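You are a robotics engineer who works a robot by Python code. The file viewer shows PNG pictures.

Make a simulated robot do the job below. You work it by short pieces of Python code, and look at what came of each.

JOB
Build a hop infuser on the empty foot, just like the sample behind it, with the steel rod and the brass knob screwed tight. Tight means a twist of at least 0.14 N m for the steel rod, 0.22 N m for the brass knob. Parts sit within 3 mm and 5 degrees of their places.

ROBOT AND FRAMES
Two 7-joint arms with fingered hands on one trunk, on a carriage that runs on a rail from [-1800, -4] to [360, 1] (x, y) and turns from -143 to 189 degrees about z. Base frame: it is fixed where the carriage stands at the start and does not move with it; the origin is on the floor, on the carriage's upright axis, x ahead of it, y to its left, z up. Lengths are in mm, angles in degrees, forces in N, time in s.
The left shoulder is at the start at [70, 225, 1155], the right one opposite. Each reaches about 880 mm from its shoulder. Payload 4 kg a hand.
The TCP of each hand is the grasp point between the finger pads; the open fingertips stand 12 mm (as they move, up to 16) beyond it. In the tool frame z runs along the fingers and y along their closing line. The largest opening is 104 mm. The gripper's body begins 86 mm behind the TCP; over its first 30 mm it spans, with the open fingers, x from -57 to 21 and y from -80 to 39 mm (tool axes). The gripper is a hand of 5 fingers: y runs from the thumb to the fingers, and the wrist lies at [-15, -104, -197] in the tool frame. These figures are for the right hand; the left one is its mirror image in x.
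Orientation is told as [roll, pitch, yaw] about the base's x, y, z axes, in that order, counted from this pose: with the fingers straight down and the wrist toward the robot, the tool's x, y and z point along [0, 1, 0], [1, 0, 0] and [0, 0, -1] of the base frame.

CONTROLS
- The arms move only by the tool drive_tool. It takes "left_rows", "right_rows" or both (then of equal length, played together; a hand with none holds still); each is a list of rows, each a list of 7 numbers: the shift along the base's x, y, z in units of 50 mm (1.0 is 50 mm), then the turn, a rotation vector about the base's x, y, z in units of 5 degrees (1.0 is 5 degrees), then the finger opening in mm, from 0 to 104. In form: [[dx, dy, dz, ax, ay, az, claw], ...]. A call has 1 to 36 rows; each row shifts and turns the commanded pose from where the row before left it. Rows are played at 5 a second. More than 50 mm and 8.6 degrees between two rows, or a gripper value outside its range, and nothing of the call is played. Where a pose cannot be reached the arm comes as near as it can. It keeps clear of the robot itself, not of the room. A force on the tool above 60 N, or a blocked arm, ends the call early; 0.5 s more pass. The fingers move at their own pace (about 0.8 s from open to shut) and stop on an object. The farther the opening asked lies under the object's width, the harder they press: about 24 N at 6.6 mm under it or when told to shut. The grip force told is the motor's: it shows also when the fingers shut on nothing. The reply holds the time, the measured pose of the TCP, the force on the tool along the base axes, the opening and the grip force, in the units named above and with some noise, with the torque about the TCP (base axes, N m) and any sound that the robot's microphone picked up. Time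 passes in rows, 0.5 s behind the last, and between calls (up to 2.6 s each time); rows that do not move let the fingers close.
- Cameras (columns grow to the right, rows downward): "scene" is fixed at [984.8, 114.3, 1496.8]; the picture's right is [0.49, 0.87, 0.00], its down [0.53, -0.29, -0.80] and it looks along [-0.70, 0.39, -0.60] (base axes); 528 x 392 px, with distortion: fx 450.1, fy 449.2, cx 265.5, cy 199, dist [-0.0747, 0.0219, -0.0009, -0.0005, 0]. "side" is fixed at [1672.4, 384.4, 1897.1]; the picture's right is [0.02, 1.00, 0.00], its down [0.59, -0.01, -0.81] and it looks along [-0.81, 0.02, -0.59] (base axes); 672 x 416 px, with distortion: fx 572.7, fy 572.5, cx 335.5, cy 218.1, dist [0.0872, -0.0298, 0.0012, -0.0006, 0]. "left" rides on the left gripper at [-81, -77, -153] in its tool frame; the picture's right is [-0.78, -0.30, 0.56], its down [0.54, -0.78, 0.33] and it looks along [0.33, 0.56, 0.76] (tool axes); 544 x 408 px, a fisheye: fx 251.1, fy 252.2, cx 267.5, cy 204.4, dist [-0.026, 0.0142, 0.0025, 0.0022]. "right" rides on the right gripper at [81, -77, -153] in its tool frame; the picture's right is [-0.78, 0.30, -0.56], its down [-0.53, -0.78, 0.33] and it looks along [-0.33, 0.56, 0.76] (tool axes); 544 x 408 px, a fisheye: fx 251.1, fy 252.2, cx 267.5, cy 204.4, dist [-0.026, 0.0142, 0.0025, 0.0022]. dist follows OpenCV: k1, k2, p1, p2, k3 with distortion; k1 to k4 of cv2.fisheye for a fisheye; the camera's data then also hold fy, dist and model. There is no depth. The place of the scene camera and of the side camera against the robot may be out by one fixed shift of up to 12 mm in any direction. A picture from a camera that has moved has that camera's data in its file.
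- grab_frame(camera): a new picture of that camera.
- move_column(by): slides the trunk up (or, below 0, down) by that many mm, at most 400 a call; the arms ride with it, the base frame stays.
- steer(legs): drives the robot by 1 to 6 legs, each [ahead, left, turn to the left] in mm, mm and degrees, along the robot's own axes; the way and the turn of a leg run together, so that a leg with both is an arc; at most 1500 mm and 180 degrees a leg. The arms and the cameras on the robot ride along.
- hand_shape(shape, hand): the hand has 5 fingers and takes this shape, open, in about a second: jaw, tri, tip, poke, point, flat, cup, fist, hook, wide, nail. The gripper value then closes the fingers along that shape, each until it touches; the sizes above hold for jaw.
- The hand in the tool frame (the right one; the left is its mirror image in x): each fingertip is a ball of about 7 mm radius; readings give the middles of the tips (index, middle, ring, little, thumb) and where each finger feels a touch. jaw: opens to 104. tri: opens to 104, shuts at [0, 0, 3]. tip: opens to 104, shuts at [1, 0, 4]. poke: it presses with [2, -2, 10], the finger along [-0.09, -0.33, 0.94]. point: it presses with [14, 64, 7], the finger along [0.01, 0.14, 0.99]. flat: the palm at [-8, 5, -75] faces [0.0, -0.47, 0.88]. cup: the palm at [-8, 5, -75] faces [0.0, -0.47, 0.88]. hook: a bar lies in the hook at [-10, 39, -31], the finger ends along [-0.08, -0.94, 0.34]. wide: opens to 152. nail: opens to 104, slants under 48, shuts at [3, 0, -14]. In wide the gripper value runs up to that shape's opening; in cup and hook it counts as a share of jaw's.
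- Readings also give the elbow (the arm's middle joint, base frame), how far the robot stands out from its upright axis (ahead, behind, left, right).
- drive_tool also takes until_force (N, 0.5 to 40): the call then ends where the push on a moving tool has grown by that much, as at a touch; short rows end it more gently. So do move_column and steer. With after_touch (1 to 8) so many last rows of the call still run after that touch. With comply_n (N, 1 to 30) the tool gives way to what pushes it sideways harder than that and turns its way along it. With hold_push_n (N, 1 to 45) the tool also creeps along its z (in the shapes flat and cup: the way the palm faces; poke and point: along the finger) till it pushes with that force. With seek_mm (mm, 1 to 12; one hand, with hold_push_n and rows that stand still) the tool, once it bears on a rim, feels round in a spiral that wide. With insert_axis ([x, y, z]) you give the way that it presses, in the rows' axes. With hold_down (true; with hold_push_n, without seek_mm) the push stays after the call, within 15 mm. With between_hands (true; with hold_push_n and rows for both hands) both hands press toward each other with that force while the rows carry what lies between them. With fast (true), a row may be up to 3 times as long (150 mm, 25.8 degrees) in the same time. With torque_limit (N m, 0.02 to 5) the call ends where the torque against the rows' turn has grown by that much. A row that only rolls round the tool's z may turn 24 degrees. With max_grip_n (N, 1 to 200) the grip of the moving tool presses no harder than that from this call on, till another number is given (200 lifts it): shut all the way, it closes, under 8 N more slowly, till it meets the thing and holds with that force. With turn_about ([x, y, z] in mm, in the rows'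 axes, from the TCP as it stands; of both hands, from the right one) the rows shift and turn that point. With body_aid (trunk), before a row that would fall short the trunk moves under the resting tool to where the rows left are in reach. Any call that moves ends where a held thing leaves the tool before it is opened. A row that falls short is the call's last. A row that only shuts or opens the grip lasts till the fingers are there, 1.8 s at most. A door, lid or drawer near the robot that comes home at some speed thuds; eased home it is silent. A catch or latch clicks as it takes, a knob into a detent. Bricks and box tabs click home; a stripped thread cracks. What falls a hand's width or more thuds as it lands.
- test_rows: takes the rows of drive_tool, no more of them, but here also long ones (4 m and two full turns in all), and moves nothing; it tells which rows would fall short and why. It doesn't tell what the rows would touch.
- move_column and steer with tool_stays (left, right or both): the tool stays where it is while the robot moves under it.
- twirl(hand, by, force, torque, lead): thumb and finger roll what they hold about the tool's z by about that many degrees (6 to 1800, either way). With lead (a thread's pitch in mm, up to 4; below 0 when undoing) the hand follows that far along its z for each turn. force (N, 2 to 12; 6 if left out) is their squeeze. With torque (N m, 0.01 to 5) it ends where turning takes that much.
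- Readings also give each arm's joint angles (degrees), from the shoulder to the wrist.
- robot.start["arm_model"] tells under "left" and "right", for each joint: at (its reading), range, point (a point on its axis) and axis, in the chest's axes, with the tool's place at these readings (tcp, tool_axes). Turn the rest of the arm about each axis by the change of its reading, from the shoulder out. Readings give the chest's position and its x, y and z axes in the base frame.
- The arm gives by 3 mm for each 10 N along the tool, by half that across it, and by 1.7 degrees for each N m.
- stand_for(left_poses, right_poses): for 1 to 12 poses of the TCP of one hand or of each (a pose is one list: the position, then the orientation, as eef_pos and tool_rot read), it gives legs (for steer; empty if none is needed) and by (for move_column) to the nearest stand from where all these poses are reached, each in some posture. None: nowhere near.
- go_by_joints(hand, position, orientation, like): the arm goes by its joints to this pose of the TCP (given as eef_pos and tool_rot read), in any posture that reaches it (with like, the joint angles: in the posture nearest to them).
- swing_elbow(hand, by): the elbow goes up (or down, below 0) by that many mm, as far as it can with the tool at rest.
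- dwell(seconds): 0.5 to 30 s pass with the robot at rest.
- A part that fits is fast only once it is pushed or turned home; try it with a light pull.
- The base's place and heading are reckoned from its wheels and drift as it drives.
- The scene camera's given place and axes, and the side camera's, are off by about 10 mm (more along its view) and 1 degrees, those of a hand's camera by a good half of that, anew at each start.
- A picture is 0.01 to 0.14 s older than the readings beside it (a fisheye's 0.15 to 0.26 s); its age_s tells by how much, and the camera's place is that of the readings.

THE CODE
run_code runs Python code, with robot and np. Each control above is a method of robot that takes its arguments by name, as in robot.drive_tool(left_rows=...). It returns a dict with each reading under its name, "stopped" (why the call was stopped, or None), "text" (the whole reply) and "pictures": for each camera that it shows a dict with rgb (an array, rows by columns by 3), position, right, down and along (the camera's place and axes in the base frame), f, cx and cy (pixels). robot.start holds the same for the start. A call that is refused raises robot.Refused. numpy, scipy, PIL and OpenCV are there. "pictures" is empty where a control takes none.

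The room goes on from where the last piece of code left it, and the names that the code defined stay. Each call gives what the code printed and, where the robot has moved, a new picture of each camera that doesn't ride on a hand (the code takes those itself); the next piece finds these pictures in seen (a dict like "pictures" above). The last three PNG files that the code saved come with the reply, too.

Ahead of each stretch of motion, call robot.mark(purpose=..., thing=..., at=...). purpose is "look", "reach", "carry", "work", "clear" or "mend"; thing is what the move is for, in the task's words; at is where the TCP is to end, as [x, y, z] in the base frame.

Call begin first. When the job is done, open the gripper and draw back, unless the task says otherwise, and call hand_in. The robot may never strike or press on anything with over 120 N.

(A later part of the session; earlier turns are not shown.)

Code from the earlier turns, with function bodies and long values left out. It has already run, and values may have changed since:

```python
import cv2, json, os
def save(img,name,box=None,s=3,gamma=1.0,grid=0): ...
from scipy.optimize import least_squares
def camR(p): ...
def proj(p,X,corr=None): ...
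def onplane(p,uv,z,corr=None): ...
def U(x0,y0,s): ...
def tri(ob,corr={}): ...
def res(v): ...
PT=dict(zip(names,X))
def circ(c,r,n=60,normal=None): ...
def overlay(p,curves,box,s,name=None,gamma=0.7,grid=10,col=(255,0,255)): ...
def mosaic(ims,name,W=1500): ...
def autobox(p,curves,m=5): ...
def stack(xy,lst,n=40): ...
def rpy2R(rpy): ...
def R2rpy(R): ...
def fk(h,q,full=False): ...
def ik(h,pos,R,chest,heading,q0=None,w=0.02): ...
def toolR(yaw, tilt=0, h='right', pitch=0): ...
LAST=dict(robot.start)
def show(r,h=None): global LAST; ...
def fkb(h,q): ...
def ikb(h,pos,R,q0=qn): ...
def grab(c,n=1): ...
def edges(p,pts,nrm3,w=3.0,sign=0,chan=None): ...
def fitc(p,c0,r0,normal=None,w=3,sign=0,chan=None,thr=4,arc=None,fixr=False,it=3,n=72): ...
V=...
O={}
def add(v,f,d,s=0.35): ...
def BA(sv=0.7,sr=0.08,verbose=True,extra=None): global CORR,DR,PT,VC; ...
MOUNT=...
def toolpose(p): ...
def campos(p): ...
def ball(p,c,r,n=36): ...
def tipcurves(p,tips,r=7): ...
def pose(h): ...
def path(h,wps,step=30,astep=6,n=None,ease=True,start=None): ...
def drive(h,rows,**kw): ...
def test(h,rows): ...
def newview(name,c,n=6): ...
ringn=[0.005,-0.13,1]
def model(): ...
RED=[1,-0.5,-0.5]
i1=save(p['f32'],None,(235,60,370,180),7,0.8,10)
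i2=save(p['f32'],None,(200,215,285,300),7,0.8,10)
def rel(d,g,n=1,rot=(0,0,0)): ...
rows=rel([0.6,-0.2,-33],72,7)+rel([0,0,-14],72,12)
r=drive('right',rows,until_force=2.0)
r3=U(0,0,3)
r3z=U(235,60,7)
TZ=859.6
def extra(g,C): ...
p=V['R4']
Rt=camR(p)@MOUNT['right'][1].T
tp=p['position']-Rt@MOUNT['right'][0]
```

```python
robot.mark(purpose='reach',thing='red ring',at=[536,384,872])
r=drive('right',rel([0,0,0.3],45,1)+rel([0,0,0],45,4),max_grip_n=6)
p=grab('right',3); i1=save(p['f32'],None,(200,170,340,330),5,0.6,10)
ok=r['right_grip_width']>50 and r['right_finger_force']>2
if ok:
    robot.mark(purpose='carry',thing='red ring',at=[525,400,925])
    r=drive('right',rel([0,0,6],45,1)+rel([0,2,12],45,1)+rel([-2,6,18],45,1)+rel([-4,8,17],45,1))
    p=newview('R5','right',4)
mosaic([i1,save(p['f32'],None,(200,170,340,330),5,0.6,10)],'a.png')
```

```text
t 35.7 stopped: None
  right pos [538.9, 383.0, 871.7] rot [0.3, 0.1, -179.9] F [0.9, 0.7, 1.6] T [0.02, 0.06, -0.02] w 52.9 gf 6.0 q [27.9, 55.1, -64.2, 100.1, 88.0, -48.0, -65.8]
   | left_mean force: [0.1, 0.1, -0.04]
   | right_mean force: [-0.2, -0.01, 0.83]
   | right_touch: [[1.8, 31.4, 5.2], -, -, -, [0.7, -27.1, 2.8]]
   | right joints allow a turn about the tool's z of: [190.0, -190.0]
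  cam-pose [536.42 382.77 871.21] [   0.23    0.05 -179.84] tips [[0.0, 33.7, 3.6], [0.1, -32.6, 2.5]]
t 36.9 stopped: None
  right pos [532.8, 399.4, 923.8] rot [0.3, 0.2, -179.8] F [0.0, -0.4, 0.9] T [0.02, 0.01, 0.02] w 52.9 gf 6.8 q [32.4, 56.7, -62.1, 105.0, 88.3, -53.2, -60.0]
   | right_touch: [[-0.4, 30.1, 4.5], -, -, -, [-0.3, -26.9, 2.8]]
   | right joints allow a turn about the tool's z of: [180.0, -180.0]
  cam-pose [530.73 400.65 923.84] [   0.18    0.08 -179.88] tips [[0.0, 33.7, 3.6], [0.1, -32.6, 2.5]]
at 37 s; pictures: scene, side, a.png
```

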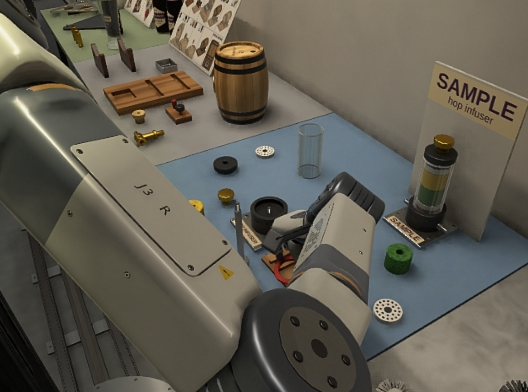

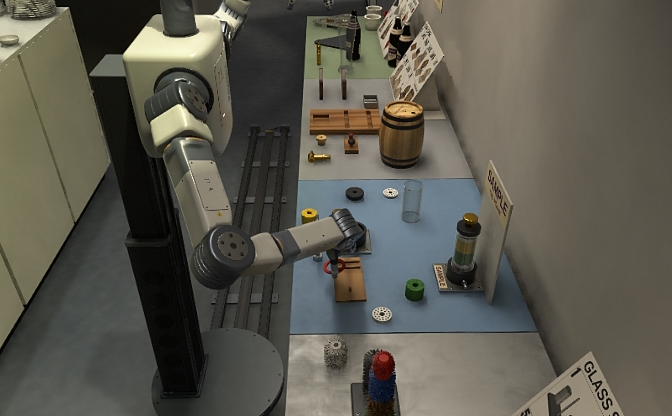

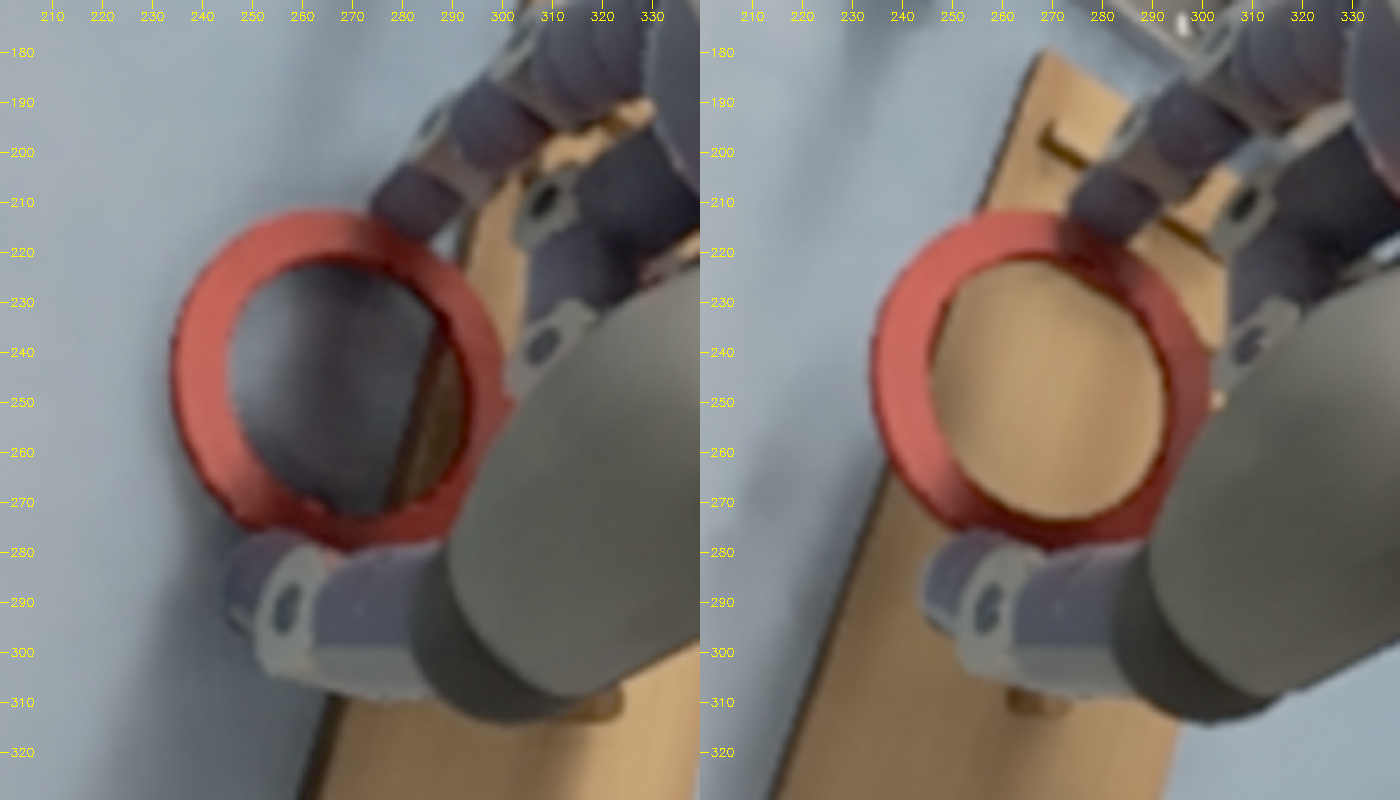

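```python
def vpose(p):
    Rt=camR(p)@MOUNT[p['cam']][1].T; return p['position']-Rt@MOUNT[p['cam']][0],Rt
FOOT=PT['footrim'].copy()
rows=path('right',[([470,442,950],None,45),([385,457,948],None,45),([358.6,457.4,936],toolR(180),45)],step=25)
test('right',rows)
robot.mark(purpose='carry',thing='red ring',at=[358.6,457.4,936])
r=drive('right',rows)
p=newview('R6','right',6)
overlay(p,model()['foot'],(190,170,340,330),7,'a.png',0.6)
```

```text
10 rows: every row is in reach
right fingertips at the last pose, as now bent (base frame): [[326.0, 456.0, 933.0], [363.0, 465.0, 996.0], [365.0, 481.0, 1002.0], [366.0, 493.0, 1007.0], [393.0, 456.0, 934.0]]
t 39.3 stopped: None
  right pos [361.2, 458.0, 936.4] rot [0.1, -0.1, 179.7] F [0.5, -0.6, -0.1] T [0.02, -0.02, 0.02] w 52.6 gf 5.4 q [43.1, 30.2, -67.7, 94.0, 73.8, -57.9, -40.5]
   | right_touch: [[-0.5, 29.2, 3.2], -, -, -, [0.6, -27.9, 3.0]]
   | right joints allow a turn about the tool's z of: [150.0, -150.0]
  cam-pose [359.06 457.77 935.71] [  0.15  -0.09 179.58] tips [[0.0, 33.7, 3.6], [0.2, -32.7, 2.6]]
at 39 s; pictures: scene, side, a.png
```

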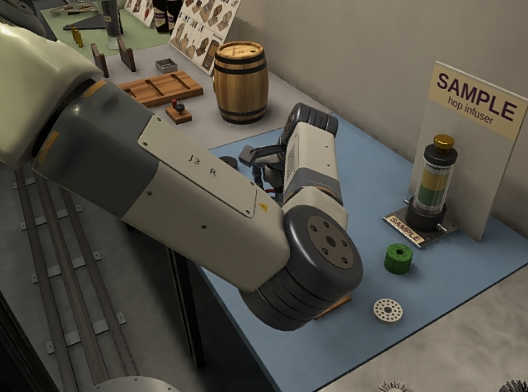

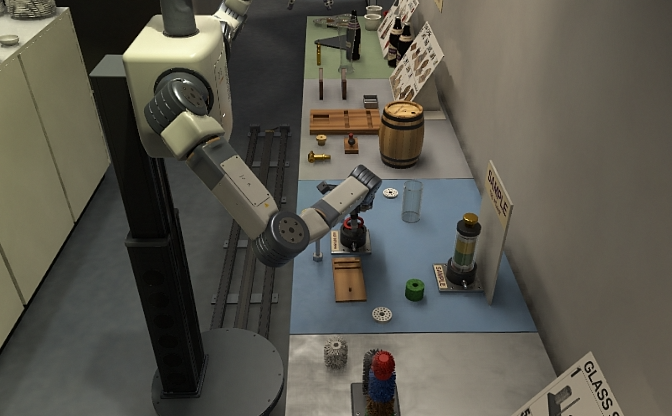

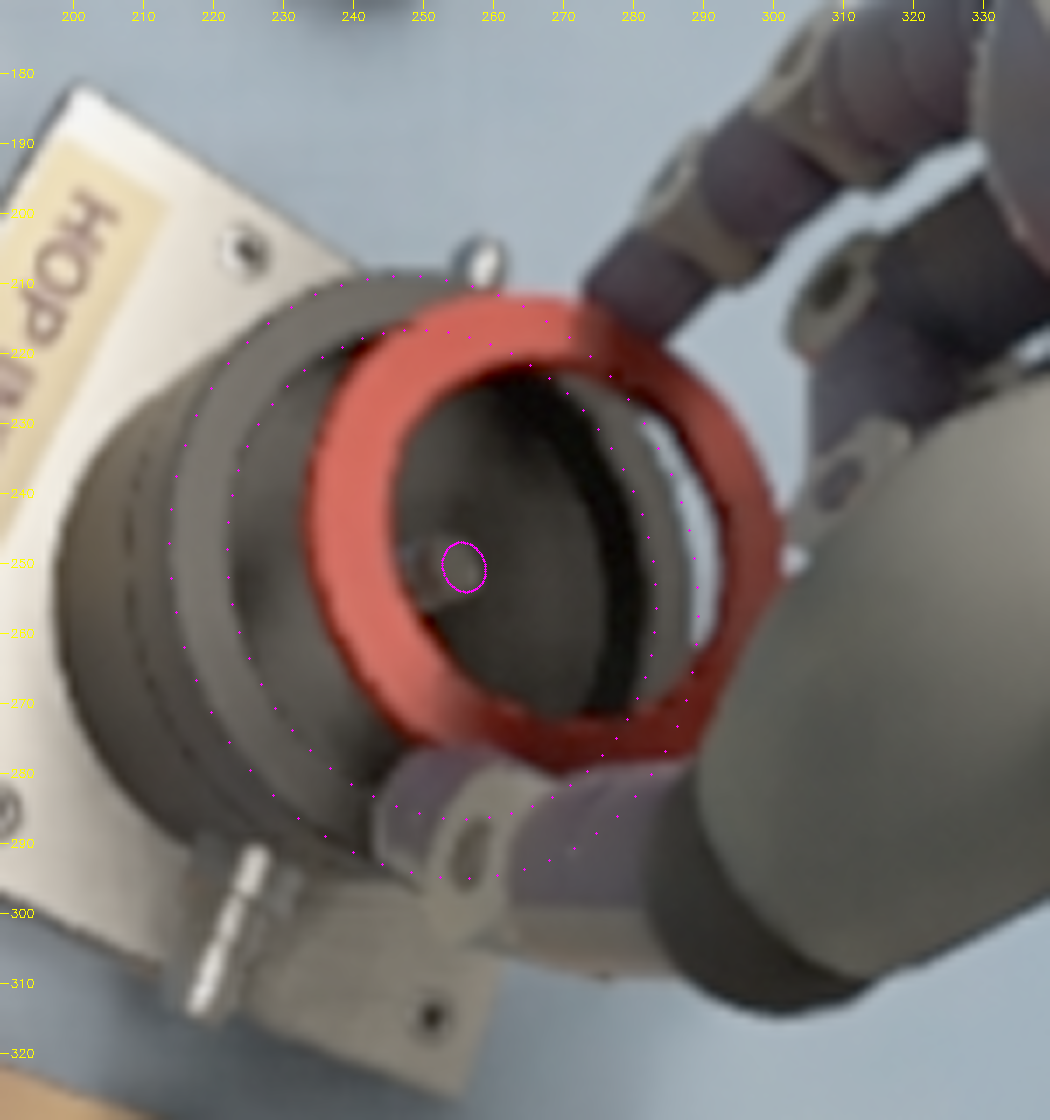

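```python
def maskarc(p,bad):
    def f(pts,e):
        return ~bad[np.clip(np.round(e[:,1]).astype(int),0,bad.shape[0]-1),np.clip(np.round(e[:,0]).astype(int),0,bad.shape[1]-1)]
    return f
def polymask(p,polys,f=lambda x,y:(x,y),red=False):
    m=np.zeros(p['rgb'].shape[:2],np.uint8)
    for pl in polys: cv2.fillPoly(m,[np.round(np.array([f(*q) for q in pl])).astype(np.int32)],1)
    if red:
        a=p['f32']; m|=cv2.dilate((a[...,0]>1.35*a[...,1]+6).astype(np.uint8),np.ones((4,4),np.uint8))
    return m>0
p=V['R6']; u6=U(190,170,7)
thumb=[(360,760),(440,730),(700,750),(800,560),(1050,380),(1050,1030),(400,960)]
bad=polymask(p,[thumb],u6,True)
for v in ['scene','side','L0','R1','R2','R6']:
    a=fitc(V[v],PT['footrim'],29.7,sign=1,w=2,thr=1.5,arc=maskarc(p,bad) if v=='R6' else None,n=120)
    print(v,a['c'],'%.2f %.2f'%(a['r'],a['med']),a['n'])
    if v=='R6': fa=a
def fitthick(p,c0,n0,ro,ri,t,bad,chan,it=4,freez=True,show=False):
    c=np.array(c0,float); nn=np.array(n0,float)/n0[2]; cp=campos(p)
    def geo(c,nn,ro,ri):
        u=nn/np.linalg.norm(nn); out=[]
        for rr,sg in((ro,1),(ri,-1)):
            pts=circ(c,rr,90,u); d=(pts-c)/rr*sg
            vis=((cp-pts)*d).sum(1)>0
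            out.append((pts+np.where(vis,-t/2,t/2)[:,None]*u,d))
        return out
    for i in range(it):
        E=[]
        for pts,d in geo(c,nn,ro,ri):
            e,n2,m=edges(p,pts,d,3 if i==0 else 1.75,-1,chan); E.append((e,n2,(m>2)&maskarc(p,bad)(pts,e)))
        def f(v):
            g=geo(c+v[:3],nn+[v[3],v[4],0],ro+v[5],ri+v[6])
            return np.r_[np.concatenate([((proj(p,pts)-e)*n2).sum(1)[ok] for (pts,d),(e,n2,ok) in zip(g,E)]),(c[2]+v[2]-c0[2])*(0.01 if freez else 30)]
        s=least_squares(f,np.zeros(7),loss='cauchy',f_scale=0.3); v=s.x
        c=c+v[:3]; nn=nn+[v[3],v[4],0]; ro+=v[5]; ri+=v[6]
    return c,nn,ro,ri,np.median(np.abs(s.fun))
tp,Rt=vpose(p); bad2=polymask(p,[thumb,[(570,270),(640,200),(740,280),(680,360)]],u6)
for zt in (4,5,6):
    c,nn,ro,ri,md=fitthick(p,tp+Rt@[0,0.5,zt],ringn,28.7,21.3,4,bad2,RED,freez=False)
    print('ring',c,nn,ro,ri,md,'tool',Rt.T@(c-tp))
img=overlay(p,[circ(fa['c'],fa['r'],90),circ(c+[0,0,2],ro,60,nn),circ(c+[0,0,2],ri,60,nn)],(205,200,310,305),11,'a.png',0.6)
```

```text
scene [358.13 457.72 909.51] 29.60 0.13 120
side [357.35 457.9  909.51] 30.17 0.18 120
L0 [358.72 457.72 909.51] 30.93 0.06 120
R1 [362.34 458.47 909.51] 34.55 0.47 109
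R2 [359.03 457.72 909.51] 30.07 0.21 120
R6 [358.25 456.7  909.51] 29.87 0.24 70
ring [358.64 457.78 931.71] [-0.02 -0.17  1.  ] 28.217218820912496 21.12061609865763 0.30740584247715275 tool [-0.02  0.42  4.  ]
ring [358.13 458.31 930.71] [-0.02 -0.17  1.  ] 28.411347673130177 21.255884202050552 0.2948766969346563 tool [-0.55  0.93  5.  ]
ring [357.61 458.84 929.71] [-0.02 -0.17  1.  ] 28.604336279772244 21.38946363014304 0.2927202120609492 tool [-1.08  1.45  6.  ]
at 39 s; pictures: a.png
```

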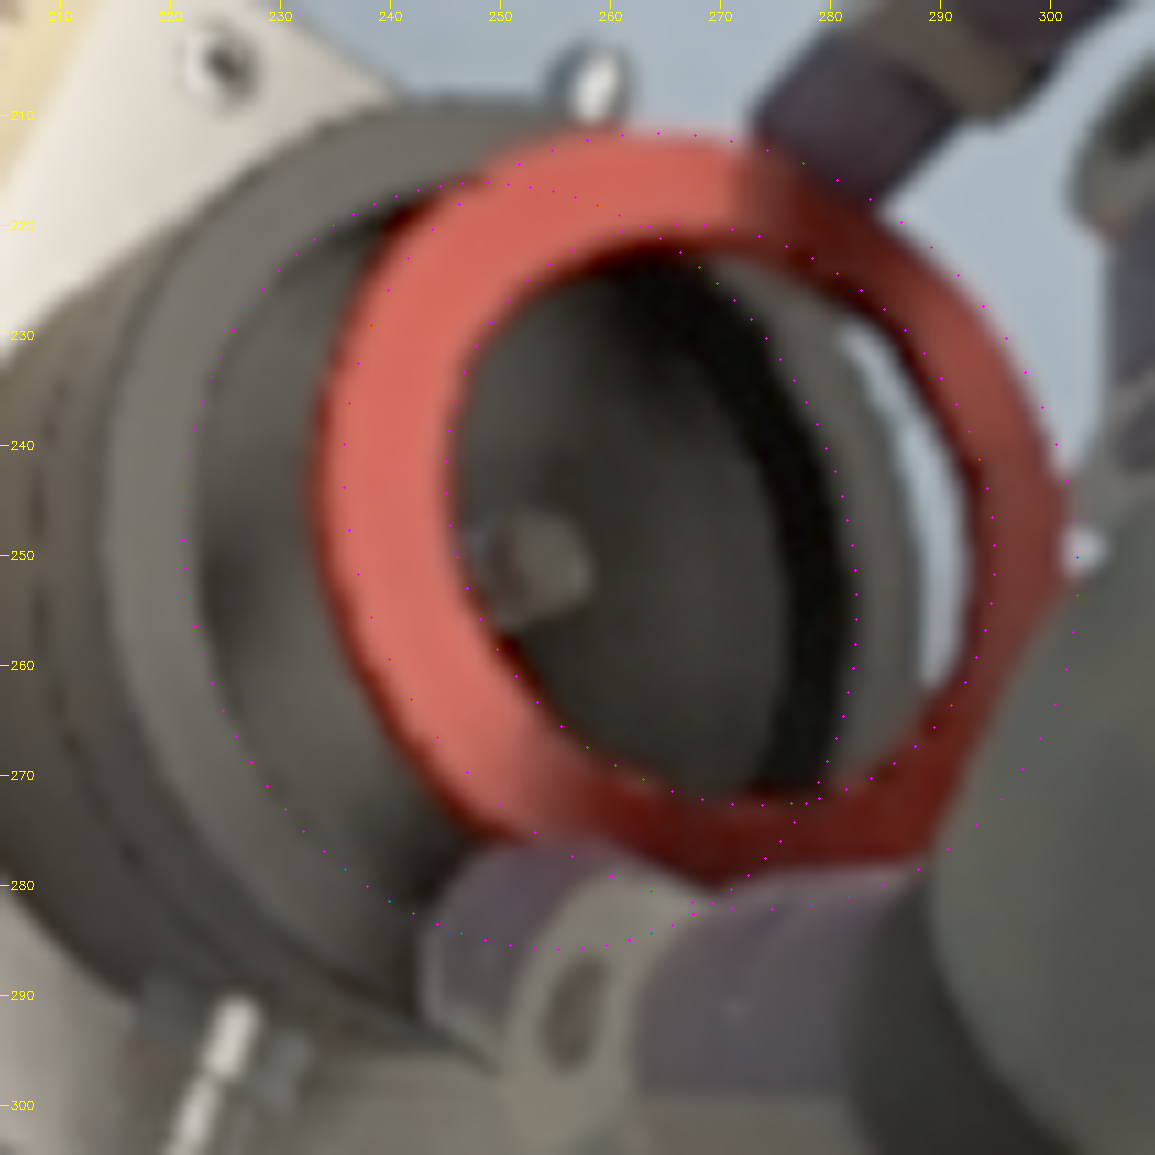

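```python
robot.mark(purpose='carry',thing='red ring',at=[358.9,456.8,918])
r=drive('right',rel([-0.1,-1.0,-11],45,3)+rel([0,0,-9],45,9),until_force=1.5)
p=newview('R7','right',6)
overlay(p,model()['foot'],(210,195,320,305),10,'a.png',0.6)
```

```text
t 41.2 stopped: stopped in row 7 (right hand): the force on the tool changed by as much as was asked; the commanded pose now lies on the row's line, as far along as the tool got
  right pos [359.6, 455.6, 923.8] rot [0.0, -0.3, 179.7] F [0.1, 0.3, 0.3] T [0.0, 0.03, 0.02] w 52.6 gf 6.2 q [42.0, 30.1, -68.0, 93.1, 73.4, -56.6, -41.7]
   | right_touch: [[0.9, 29.8, 5.4], -, -, -, [1.3, -28.5, 3.2]]
   | right joints allow a turn about the tool's z of: [140.0, -150.0]
   | stopped in row 7 (right hand): the force on the tool changed by as much as was asked; the commanded pose now lies on the row's line, as far along as the tool got
  cam-pose [358.4  454.3  924.45] [  0.22  -0.34 179.64] tips [[0.0, 33.7, 3.6], [0.2, -32.7, 2.6]]
at 41 s; pictures: scene, side, a.png
```

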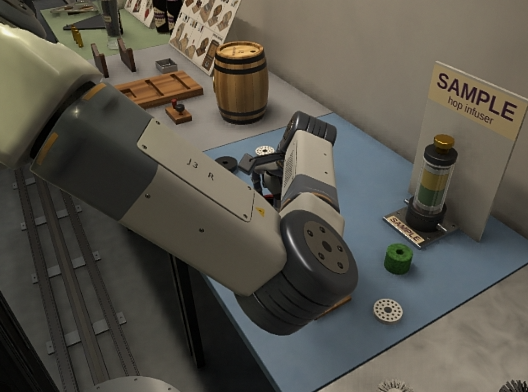

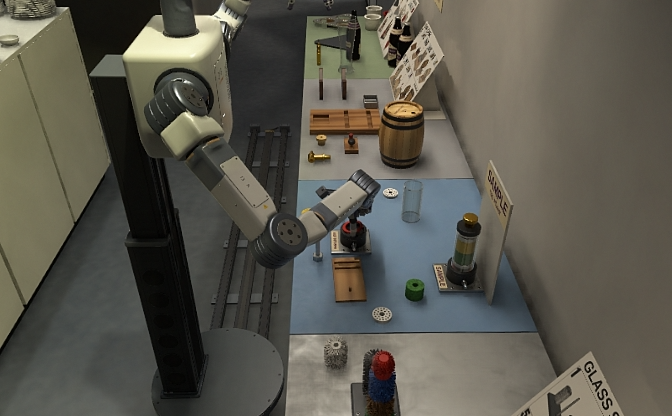

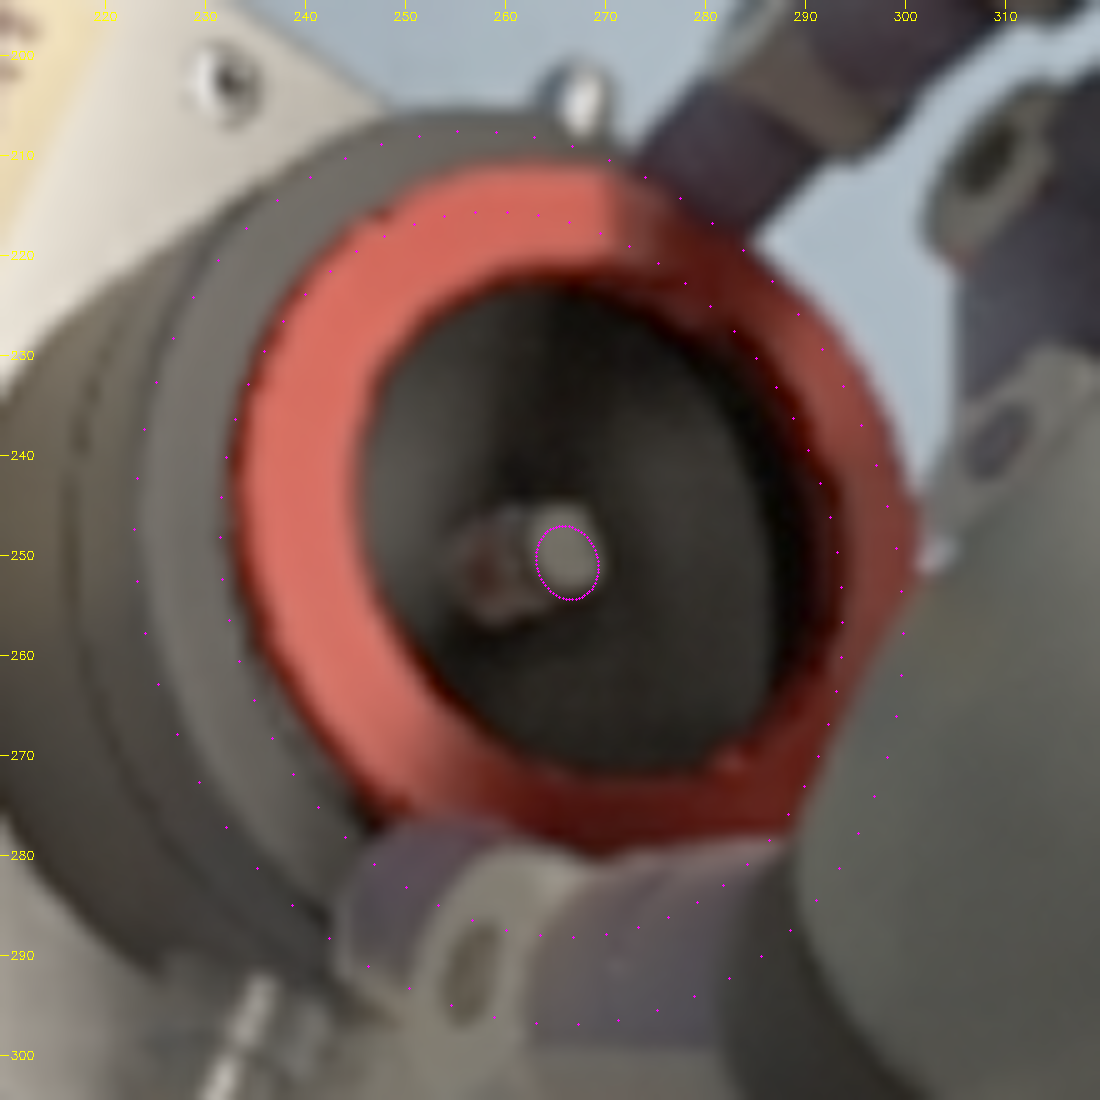

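```python
u7=U(210,195,10)
def rimfit(p,bad,c0=None):
    # outer edge of the rim's top face
    return fitc(p,PT['footrim'] if c0 is None else c0,37,sign=0,w=2.5,thr=1.5,arc=maskarc(p,bad),n=120,fixr=True)
for v in ('R6','R7'):
    p=V[v]; bad=polymask(p,[thumb,[(570,270),(640,200),(740,280),(680,360)]],u6,True); tp,Rt=vpose(p)
    a=rimfit(p,bad); b=fitc(p,PT['footrim'],29.8,sign=1,w=2,thr=1.5,arc=maskarc(p,bad),n=120,fixr=True)
    s=fitc(p,PT['stud'],3.5,sign=-1,w=2.5,thr=1.5)
    print(v,'outer',a['c'],a['n'],'inner',b and b['c'],b and b['n'],'stud',s['c'],s['r'])
    for zt in (4,5):
        c,nn,ro,ri,md=fitthick(p,tp+Rt@[0,0.5,zt],ringn,28.7,21.3,4,bad2,RED,freez=False); print('  ring',c,nn,ro,ri,md)
overlay(p,[circ(a['c'],37,90),circ(a['c'],29.8,90),circ(s['c'],s['r'],30)],(210,195,320,305),10,'a.png',0.6)
```

```text
R6 outer [357.43 456.9  909.51] 71 inner [358.27 456.64 909.51] 70 stud [358.93 456.66 911.33] 3.3521858372725104
  ring [358.64 457.78 931.71] [-0.02 -0.17  1.  ] 28.217218820912496 21.12061609865763 0.30740584247715275
  ring [358.13 458.31 930.71] [-0.02 -0.17  1.  ] 28.411347673130177 21.255884202050552 0.2948766969346563
R7 outer [356.04 456.81 909.51] 51 inner None None stud [357.25 457.12 911.33] 3.2816410572744905
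  ring [358.19 454.16 920.45] [-0.02 -0.15  1.  ] 28.32603902518706 21.168642420965725 0.28577629437528407
  ring [357.66 454.69 919.45] [-0.02 -0.15  1.  ] 28.51439065422193 21.31021663990598 0.27898495449313315
at 41 s; pictures: a.png
```

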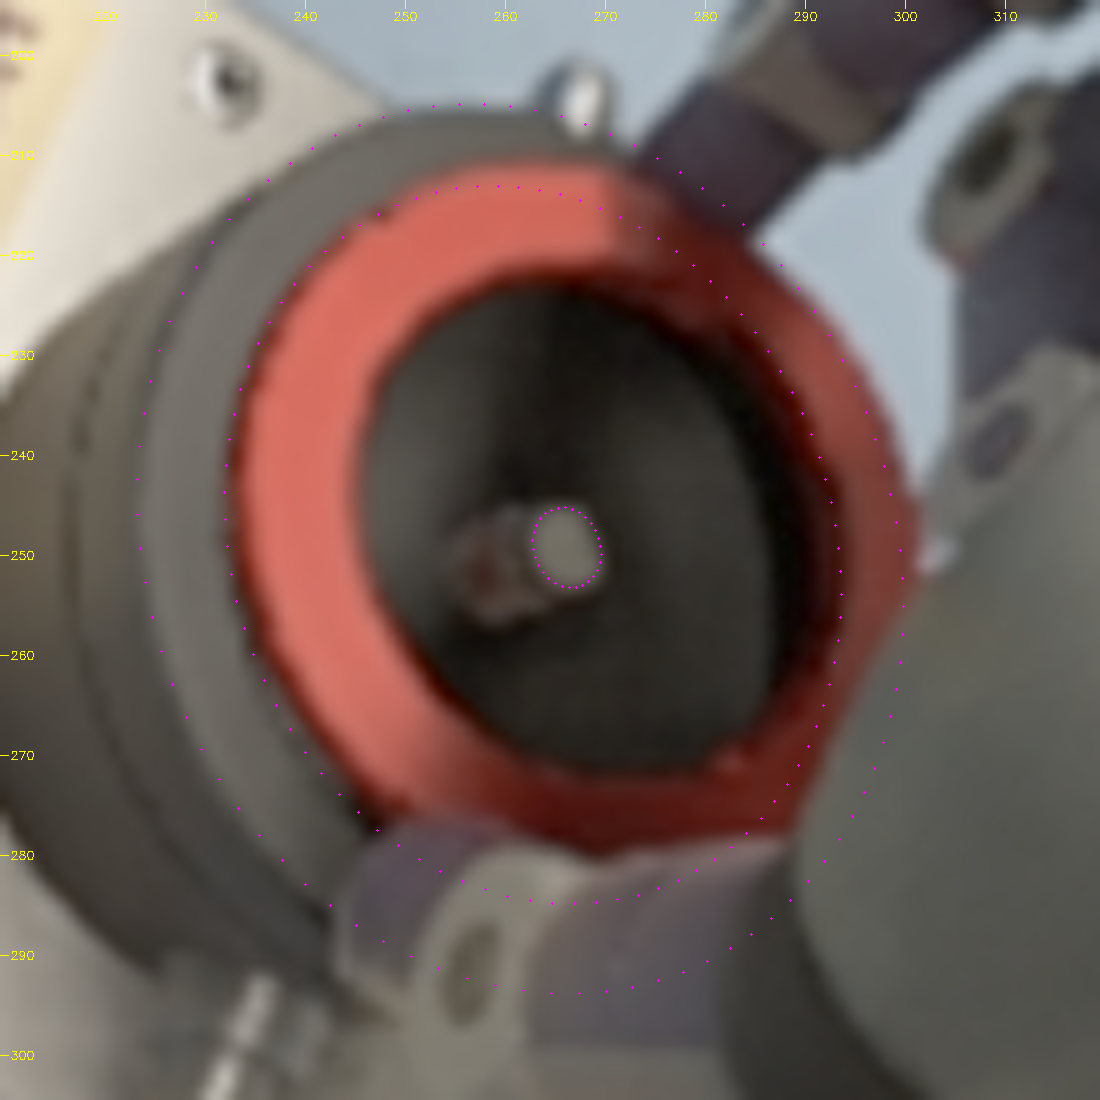

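```python
robot.mark(purpose='carry',thing='red ring',at=[357.2,456.8,918])
r=drive('right',rel([-1.2,2.5,-1.5],45,2)+rel([0,0,-8],45,8),until_force=2.5)
p=newview('R8','right',6)
bad=polymask(p,[thumb,[(570,270),(640,200),(740,280),(680,360)]],u6,True); tp,Rt=vpose(p)
a=rimfit(p,bad); s=fitc(p,PT['stud'],3.4,sign=-1,w=3,thr=1.5)
print('outer',a['c'],a['n'],'stud',s['c'],s['r'])
for zt in (4,5):
    c,nn,ro,ri,md=fitthick(p,tp+Rt@[0,0.5,zt],ringn,28.7,21.3,4,bad2,RED,freez=False); print('  ring',c,nn,ro,ri,md)
overlay(p,[circ(a['c'],37,90),circ(s['c'],s['r'],30)],(210,195,320,305),10,'a.png',0.6)
```

```text
t 42.5 stopped: stopped in row 4 (right hand): the force on the tool changed by as much as was asked; the commanded pose now lies on the row's line, as far along as the tool got
  right pos [358.0, 458.3, 924.0] rot [0.0, -0.2, 179.7] F [0.1, 0.3, 0.3] T [-0.01, -0.01, -0.01] w 52.4 gf 5.6 q [42.2, 29.6, -68.0, 92.3, 73.6, -56.8, -42.1]
   | right_touch: [[1.3, 30.3, 5.4], -, -, -, [1.2, -28.0, 3.3]]
   | right joints allow a turn about the tool's z of: [140.0, -150.0]
   | stopped in row 4 (right hand): the force on the tool changed by as much as was asked; the commanded pose now lies on the row's line, as far along as the tool got
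  cam-pose [359.39 458.58 923.8 ] [  0.09  -0.24 179.55] tips [[0.0, 33.7, 3.6], [1.5, -34.0, 2.2]]
outer [359.21 457.76 909.51] 57 stud [360.22 458.03 911.33] 3.207798052939012
  ring [359.24 458.19 919.81] [-0.02 -0.14  1.  ] 28.324827737644025 21.262555164812486 0.30509555657064147
  ring [358.68 458.73 918.81] [-0.03 -0.15  1.  ] 28.537319676093517 21.476612091959367 0.3158409391172286
at 42 s; pictures: scene, side, a.png
```

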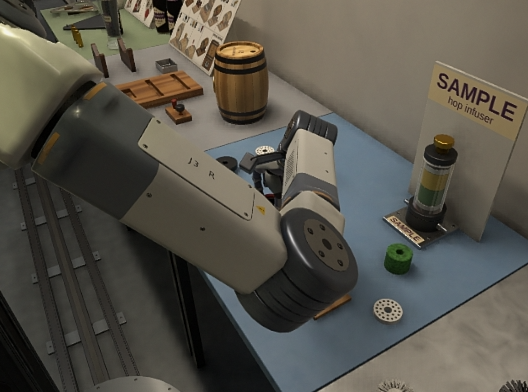

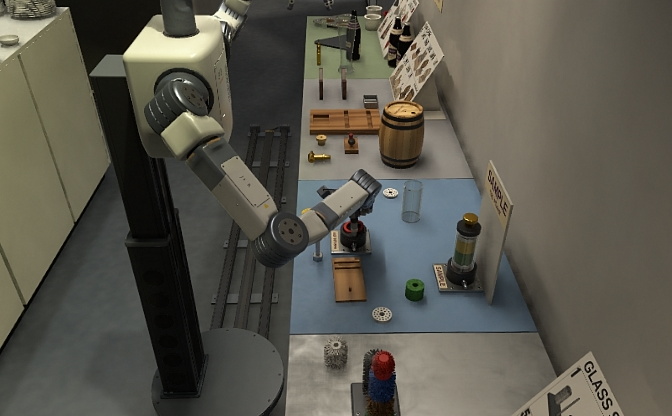

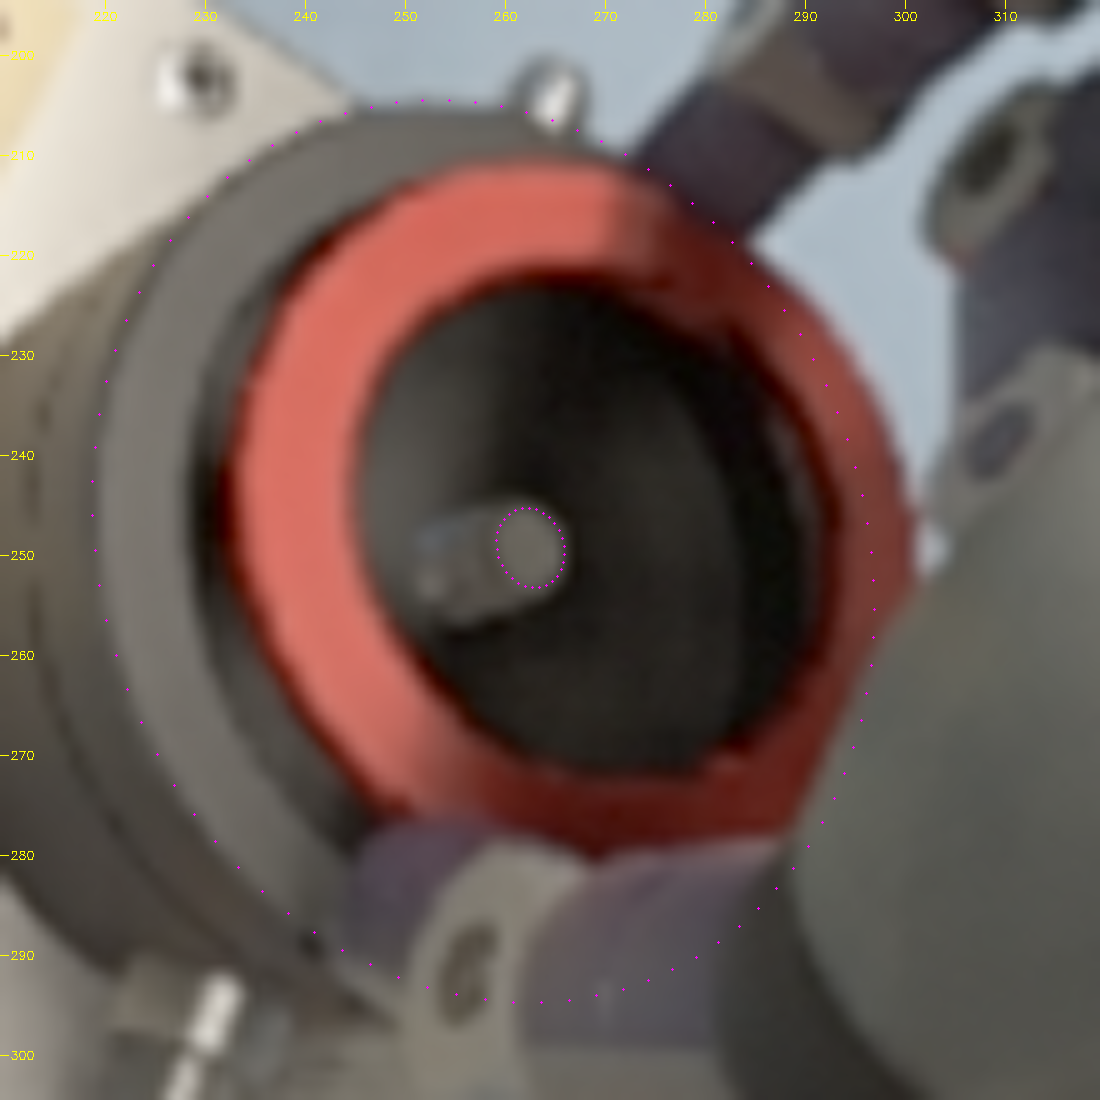

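```python
p=V['R8']
overlay(p,[PT[n][None] for n in PT],(60,60,340,408),4,'a.png',0.7,grid=20,col=(255,0,0))
```

```text
at 42 s; pictures: a.png
```

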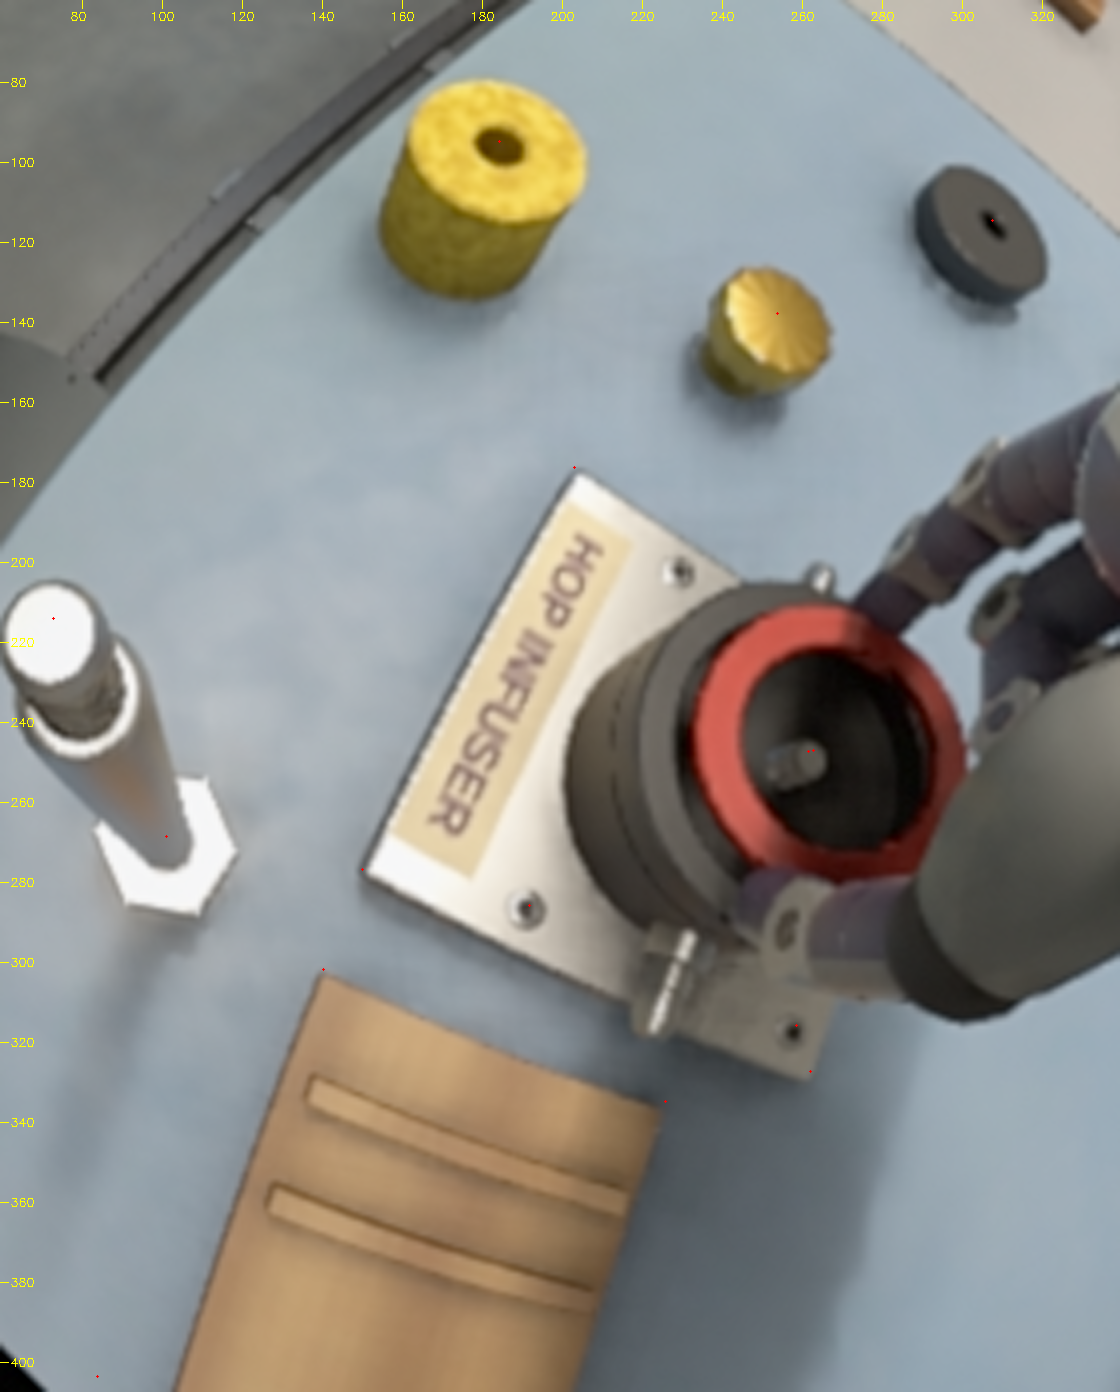

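```python
u8=U(60,60,4)
add('R8',u8,dict(yellow=(501,146),cap=(994,224),knob=(779,320),pl1=(577,468),pl2=(362,873),pl3=(809,1079),sc2=(526,908),sc3=(793,1032),b1=(323,972),b2=(661,1110),rodtop=(50,634),hextop=(165,846)),0.35)
O[('stud','R8')]=(s['uv'],0.25)
for v in ['scene','side','L0','R2']:
    a=fitc(V[v],PT['footrim'],29.8,sign=1,w=2,thr=1.5,n=120); O[('footrim',v)]=(a['uv'],0.25)
bad=polymask(V['R8'],[thumb,[(570,270),(640,200),(740,280),(680,360)]],u6,True)
a=fitc(V['R8'],[359.4,457.7,909.5],29.8,sign=1,w=2,thr=1.5,arc=maskarc(p,bad),n=120,fixr=True); print(a['c'],a['n'])
BA(sv=1.0,sr=0.12,extra=extra)
p=V['R8']; tp,Rt=vpose(p); print('tcp',tp)
a=rimfit(p,bad); print('outer',a['c'])
for zt in (3,4,5):
    c,nn,ro,ri,md=fitthick(p,tp+Rt@[0,0.5,zt],ringn,28.7,21.3,4,bad2,RED,freez=False); print('  ring',c,nn,ro,ri,md)
```

```text
[359.8  457.74 909.5 ] 32
cost 62.640487736220116
scene [-9.88  6.29 14.37 -0.95 -0.18  1.18]
side [-5.36 -5.47 -0.24  0.   -0.01 -0.16]
left [ 4.35  1.07  4.35  0.01  0.37 -0.5 ]
right [-2.85  1.9  -1.09 -0.37 -0.11 -0.1 ]
drift [-0.7  -0.02 -0.04]
scene None rms 0.19 []
side None rms 0.24 [('sc2', [-0.8, -0.1])]
L0 [-0.09 -0.11 -0.26 -0.01  0.01  0.04] rms 0.25 [('sc3', [1.0, -0.2])]
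R0 [ 0.04  0.1  -0.13 -0.    0.04 -0.06] rms 0.16 []
L1 [-0.04  0.06  0.03  0.   -0.01 -0.03] rms 0.10 []
R1 [-0.15  0.   -0.07 -0.   -0.    0.05] rms 0.20 []
R2 [ 1.29  0.7   0.28 -0.01  0.03 -0.01] rms 0.32 [('sc3', [0.8, 0.5])]
R3 [ 0.13 -0.67 -0.43 -0.01 -0.03 -0.16] rms 0.45 [('b3', [1.1, 0.1]), ('hextop', [-0.9, 0.8])]
R4 [-0.09  0.16  0.13  0.01  0.01 -0.  ] rms 0.00 []
Traceback (most recent call last):
  File "code29", line 9, in <module>
    BA(sv=1.0,sr=0.12,extra=extra)
    ~~^^^^^^^^^^^^^^^^^^^^^^^^^^^^
  File "code16", line 47, in BA
    e=proj(V[v],X[idx[v]])-uvs[v]; print(v,VC.get(v),'rms %.2f'%np.sqrt((e**2).mean()),[(k[0],np.round(a,1).tolist()) for k,a in zip(byv[v],e) if np.abs(a).max()>0.7])
      ~~~~~~~~~~~~~~~~~~~~^~~~~~~
ValueError: operands could not be broadcast together with shapes (0,2) (0,)
at 42 s; pictures: none, as the robot has not moved
```

```python
VX={v:V.pop(v) for v in ['R5','R6','R7']}
BA(sv=1.0,sr=0.12,extra=extra)
p=V['R8']; tp,Rt=vpose(p); print('tcp',tp)
a=rimfit(p,bad); print('outer',a['c'])
b=fitc(p,PT['footrim'],29.8,sign=1,w=2,thr=1.5,arc=maskarc(p,bad),n=120,fixr=True); print('inner',b['c'],b['n'])
for zt in (3,4,5):
    c,nn,ro,ri,md=fitthick(p,tp+Rt@[0,0.5,zt],ringn,28.7,21.3,4,bad2,RED,freez=False); print('  ring',c,nn,ro,ri,md)
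```

```text
cost 62.64048773308342
scene [-9.88  6.29 14.37 -0.95 -0.18  1.18]
side [-5.36 -5.47 -0.24  0.   -0.01 -0.16]
left [ 4.35  1.07  4.35  0.01  0.37 -0.5 ]
right [-2.85  1.9  -1.09 -0.37 -0.11 -0.1 ]
drift [-0.7  -0.02 -0.04]
scene None rms 0.19 []
side None rms 0.24 [('sc2', [-0.8, -0.1])]
L0 [-0.09 -0.11 -0.26 -0.01  0.01  0.04] rms 0.25 [('sc3', [1.0, -0.2])]
R0 [ 0.04  0.1  -0.13 -0.    0.04 -0.06] rms 0.16 []
L1 [-0.04  0.06  0.03  0.   -0.01 -0.03] rms 0.10 []
R1 [-0.15  0.   -0.07 -0.   -0.    0.05] rms 0.20 []
R2 [ 1.29  0.7   0.28 -0.01  0.03 -0.01] rms 0.32 [('sc3', [0.8, 0.5])]
R3 [ 0.13 -0.67 -0.43 -0.01 -0.03 -0.16] rms 0.45 [('b3', [1.1, 0.1]), ('hextop', [-0.9, 0.8])]
R4 [-0.09  0.16  0.13  0.01  0.01 -0.  ] rms 0.00 []
R8 [-0.62 -0.13  0.11  0.02  0.01  0.19] rms 0.26 [('hextop', [0.1, -1.0])]
b1 [435.47 395.5  865.54]; b2 [431.79 474.86 865.77]; b3 [604.73 402.78 865.52]; b4 [601.44 482.17 865.93]; cap [117.   474.02 878.89]; footrim [358.77 457.87 909.95]; green [580.47 607.17 896.53]; hextop [429.18 356.46 874.59]; knob [238.73 417.39 885.29]; pl1 [305.12 393.49 868.07]; pl2 [413.47 393.89 868.08]; pl3 [412.5  507.33 867.92]; ring [535.66 383.9  868.12]; rodtop [ 429.15  356.53 1012.16]; sc2 [403.78 427.67 870.78]; sc3 [403.5  497.9  870.12]; sieveA [655.7  516.89 868.41]; sieveB [106.44 591.76 868.38]; sknob [ 517.35  738.97 1064.27]; spl1 [466.25 672.77 868.02]; spl2 [573.73 674.04 868.14]; stud [358.77 457.86 911.3 ]; tubebot [235.37 641.5  860.25]; tubetop [235.39 641.42 976.31]; yellow [257.6  330.36 896.55]; 
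tcp [358.48 458.24 923.95]
outer [358.01 457.38 909.95]
inner [358.61 457.33 909.95] 33
  ring [358.31 457.44 920.95] [-0.04 -0.15  1.  ] 28.25649230875767 21.398873775050003 0.298594891301612
  ring [357.79 457.98 919.95] [-0.04 -0.15  1.  ] 28.446925886271604 21.533393553539867 0.2999155263810275
  ring [357.26 458.51 918.95] [-0.04 -0.15  1.  ] 28.635146323664202 21.67034878759128 0.3021156030151592
at 42 s; pictures: none, as the robot has not moved
```

```python
robot.mark(purpose='clear',thing='red ring',at=[358.5,458,950])
r=drive('right',rel([0.3,-0.2,0],66,1)+rel([0,0,0],66,1)+rel([0,0,10],66,1)+rel([0,0,20],66,1))
p=newview('R9','right',6)
overlay(p,model()['foot'],(190,190,320,310),9,'a.png',0.6)
```

```text
t 44.3 stopped: None
  right pos [360.8, 456.5, 955.2] rot [-0.1, -0.2, 179.7] F [0.7, 0.4, -0.8] T [0.0, -0.01, -0.01] w 68.5 gf 0.1 q [44.1, 30.9, -66.9, 96.5, 73.9, -59.6, -38.6]
   | right joints allow a turn about the tool's z of: [140.0, -160.0]
  cam-pose [358.8  457.55 955.24] [  0.05  -0.3  179.58] tips [[0.5, 39.8, 3.3], [-0.1, -41.6, 3.3]]
at 44 s; pictures: scene, side, a.png
```

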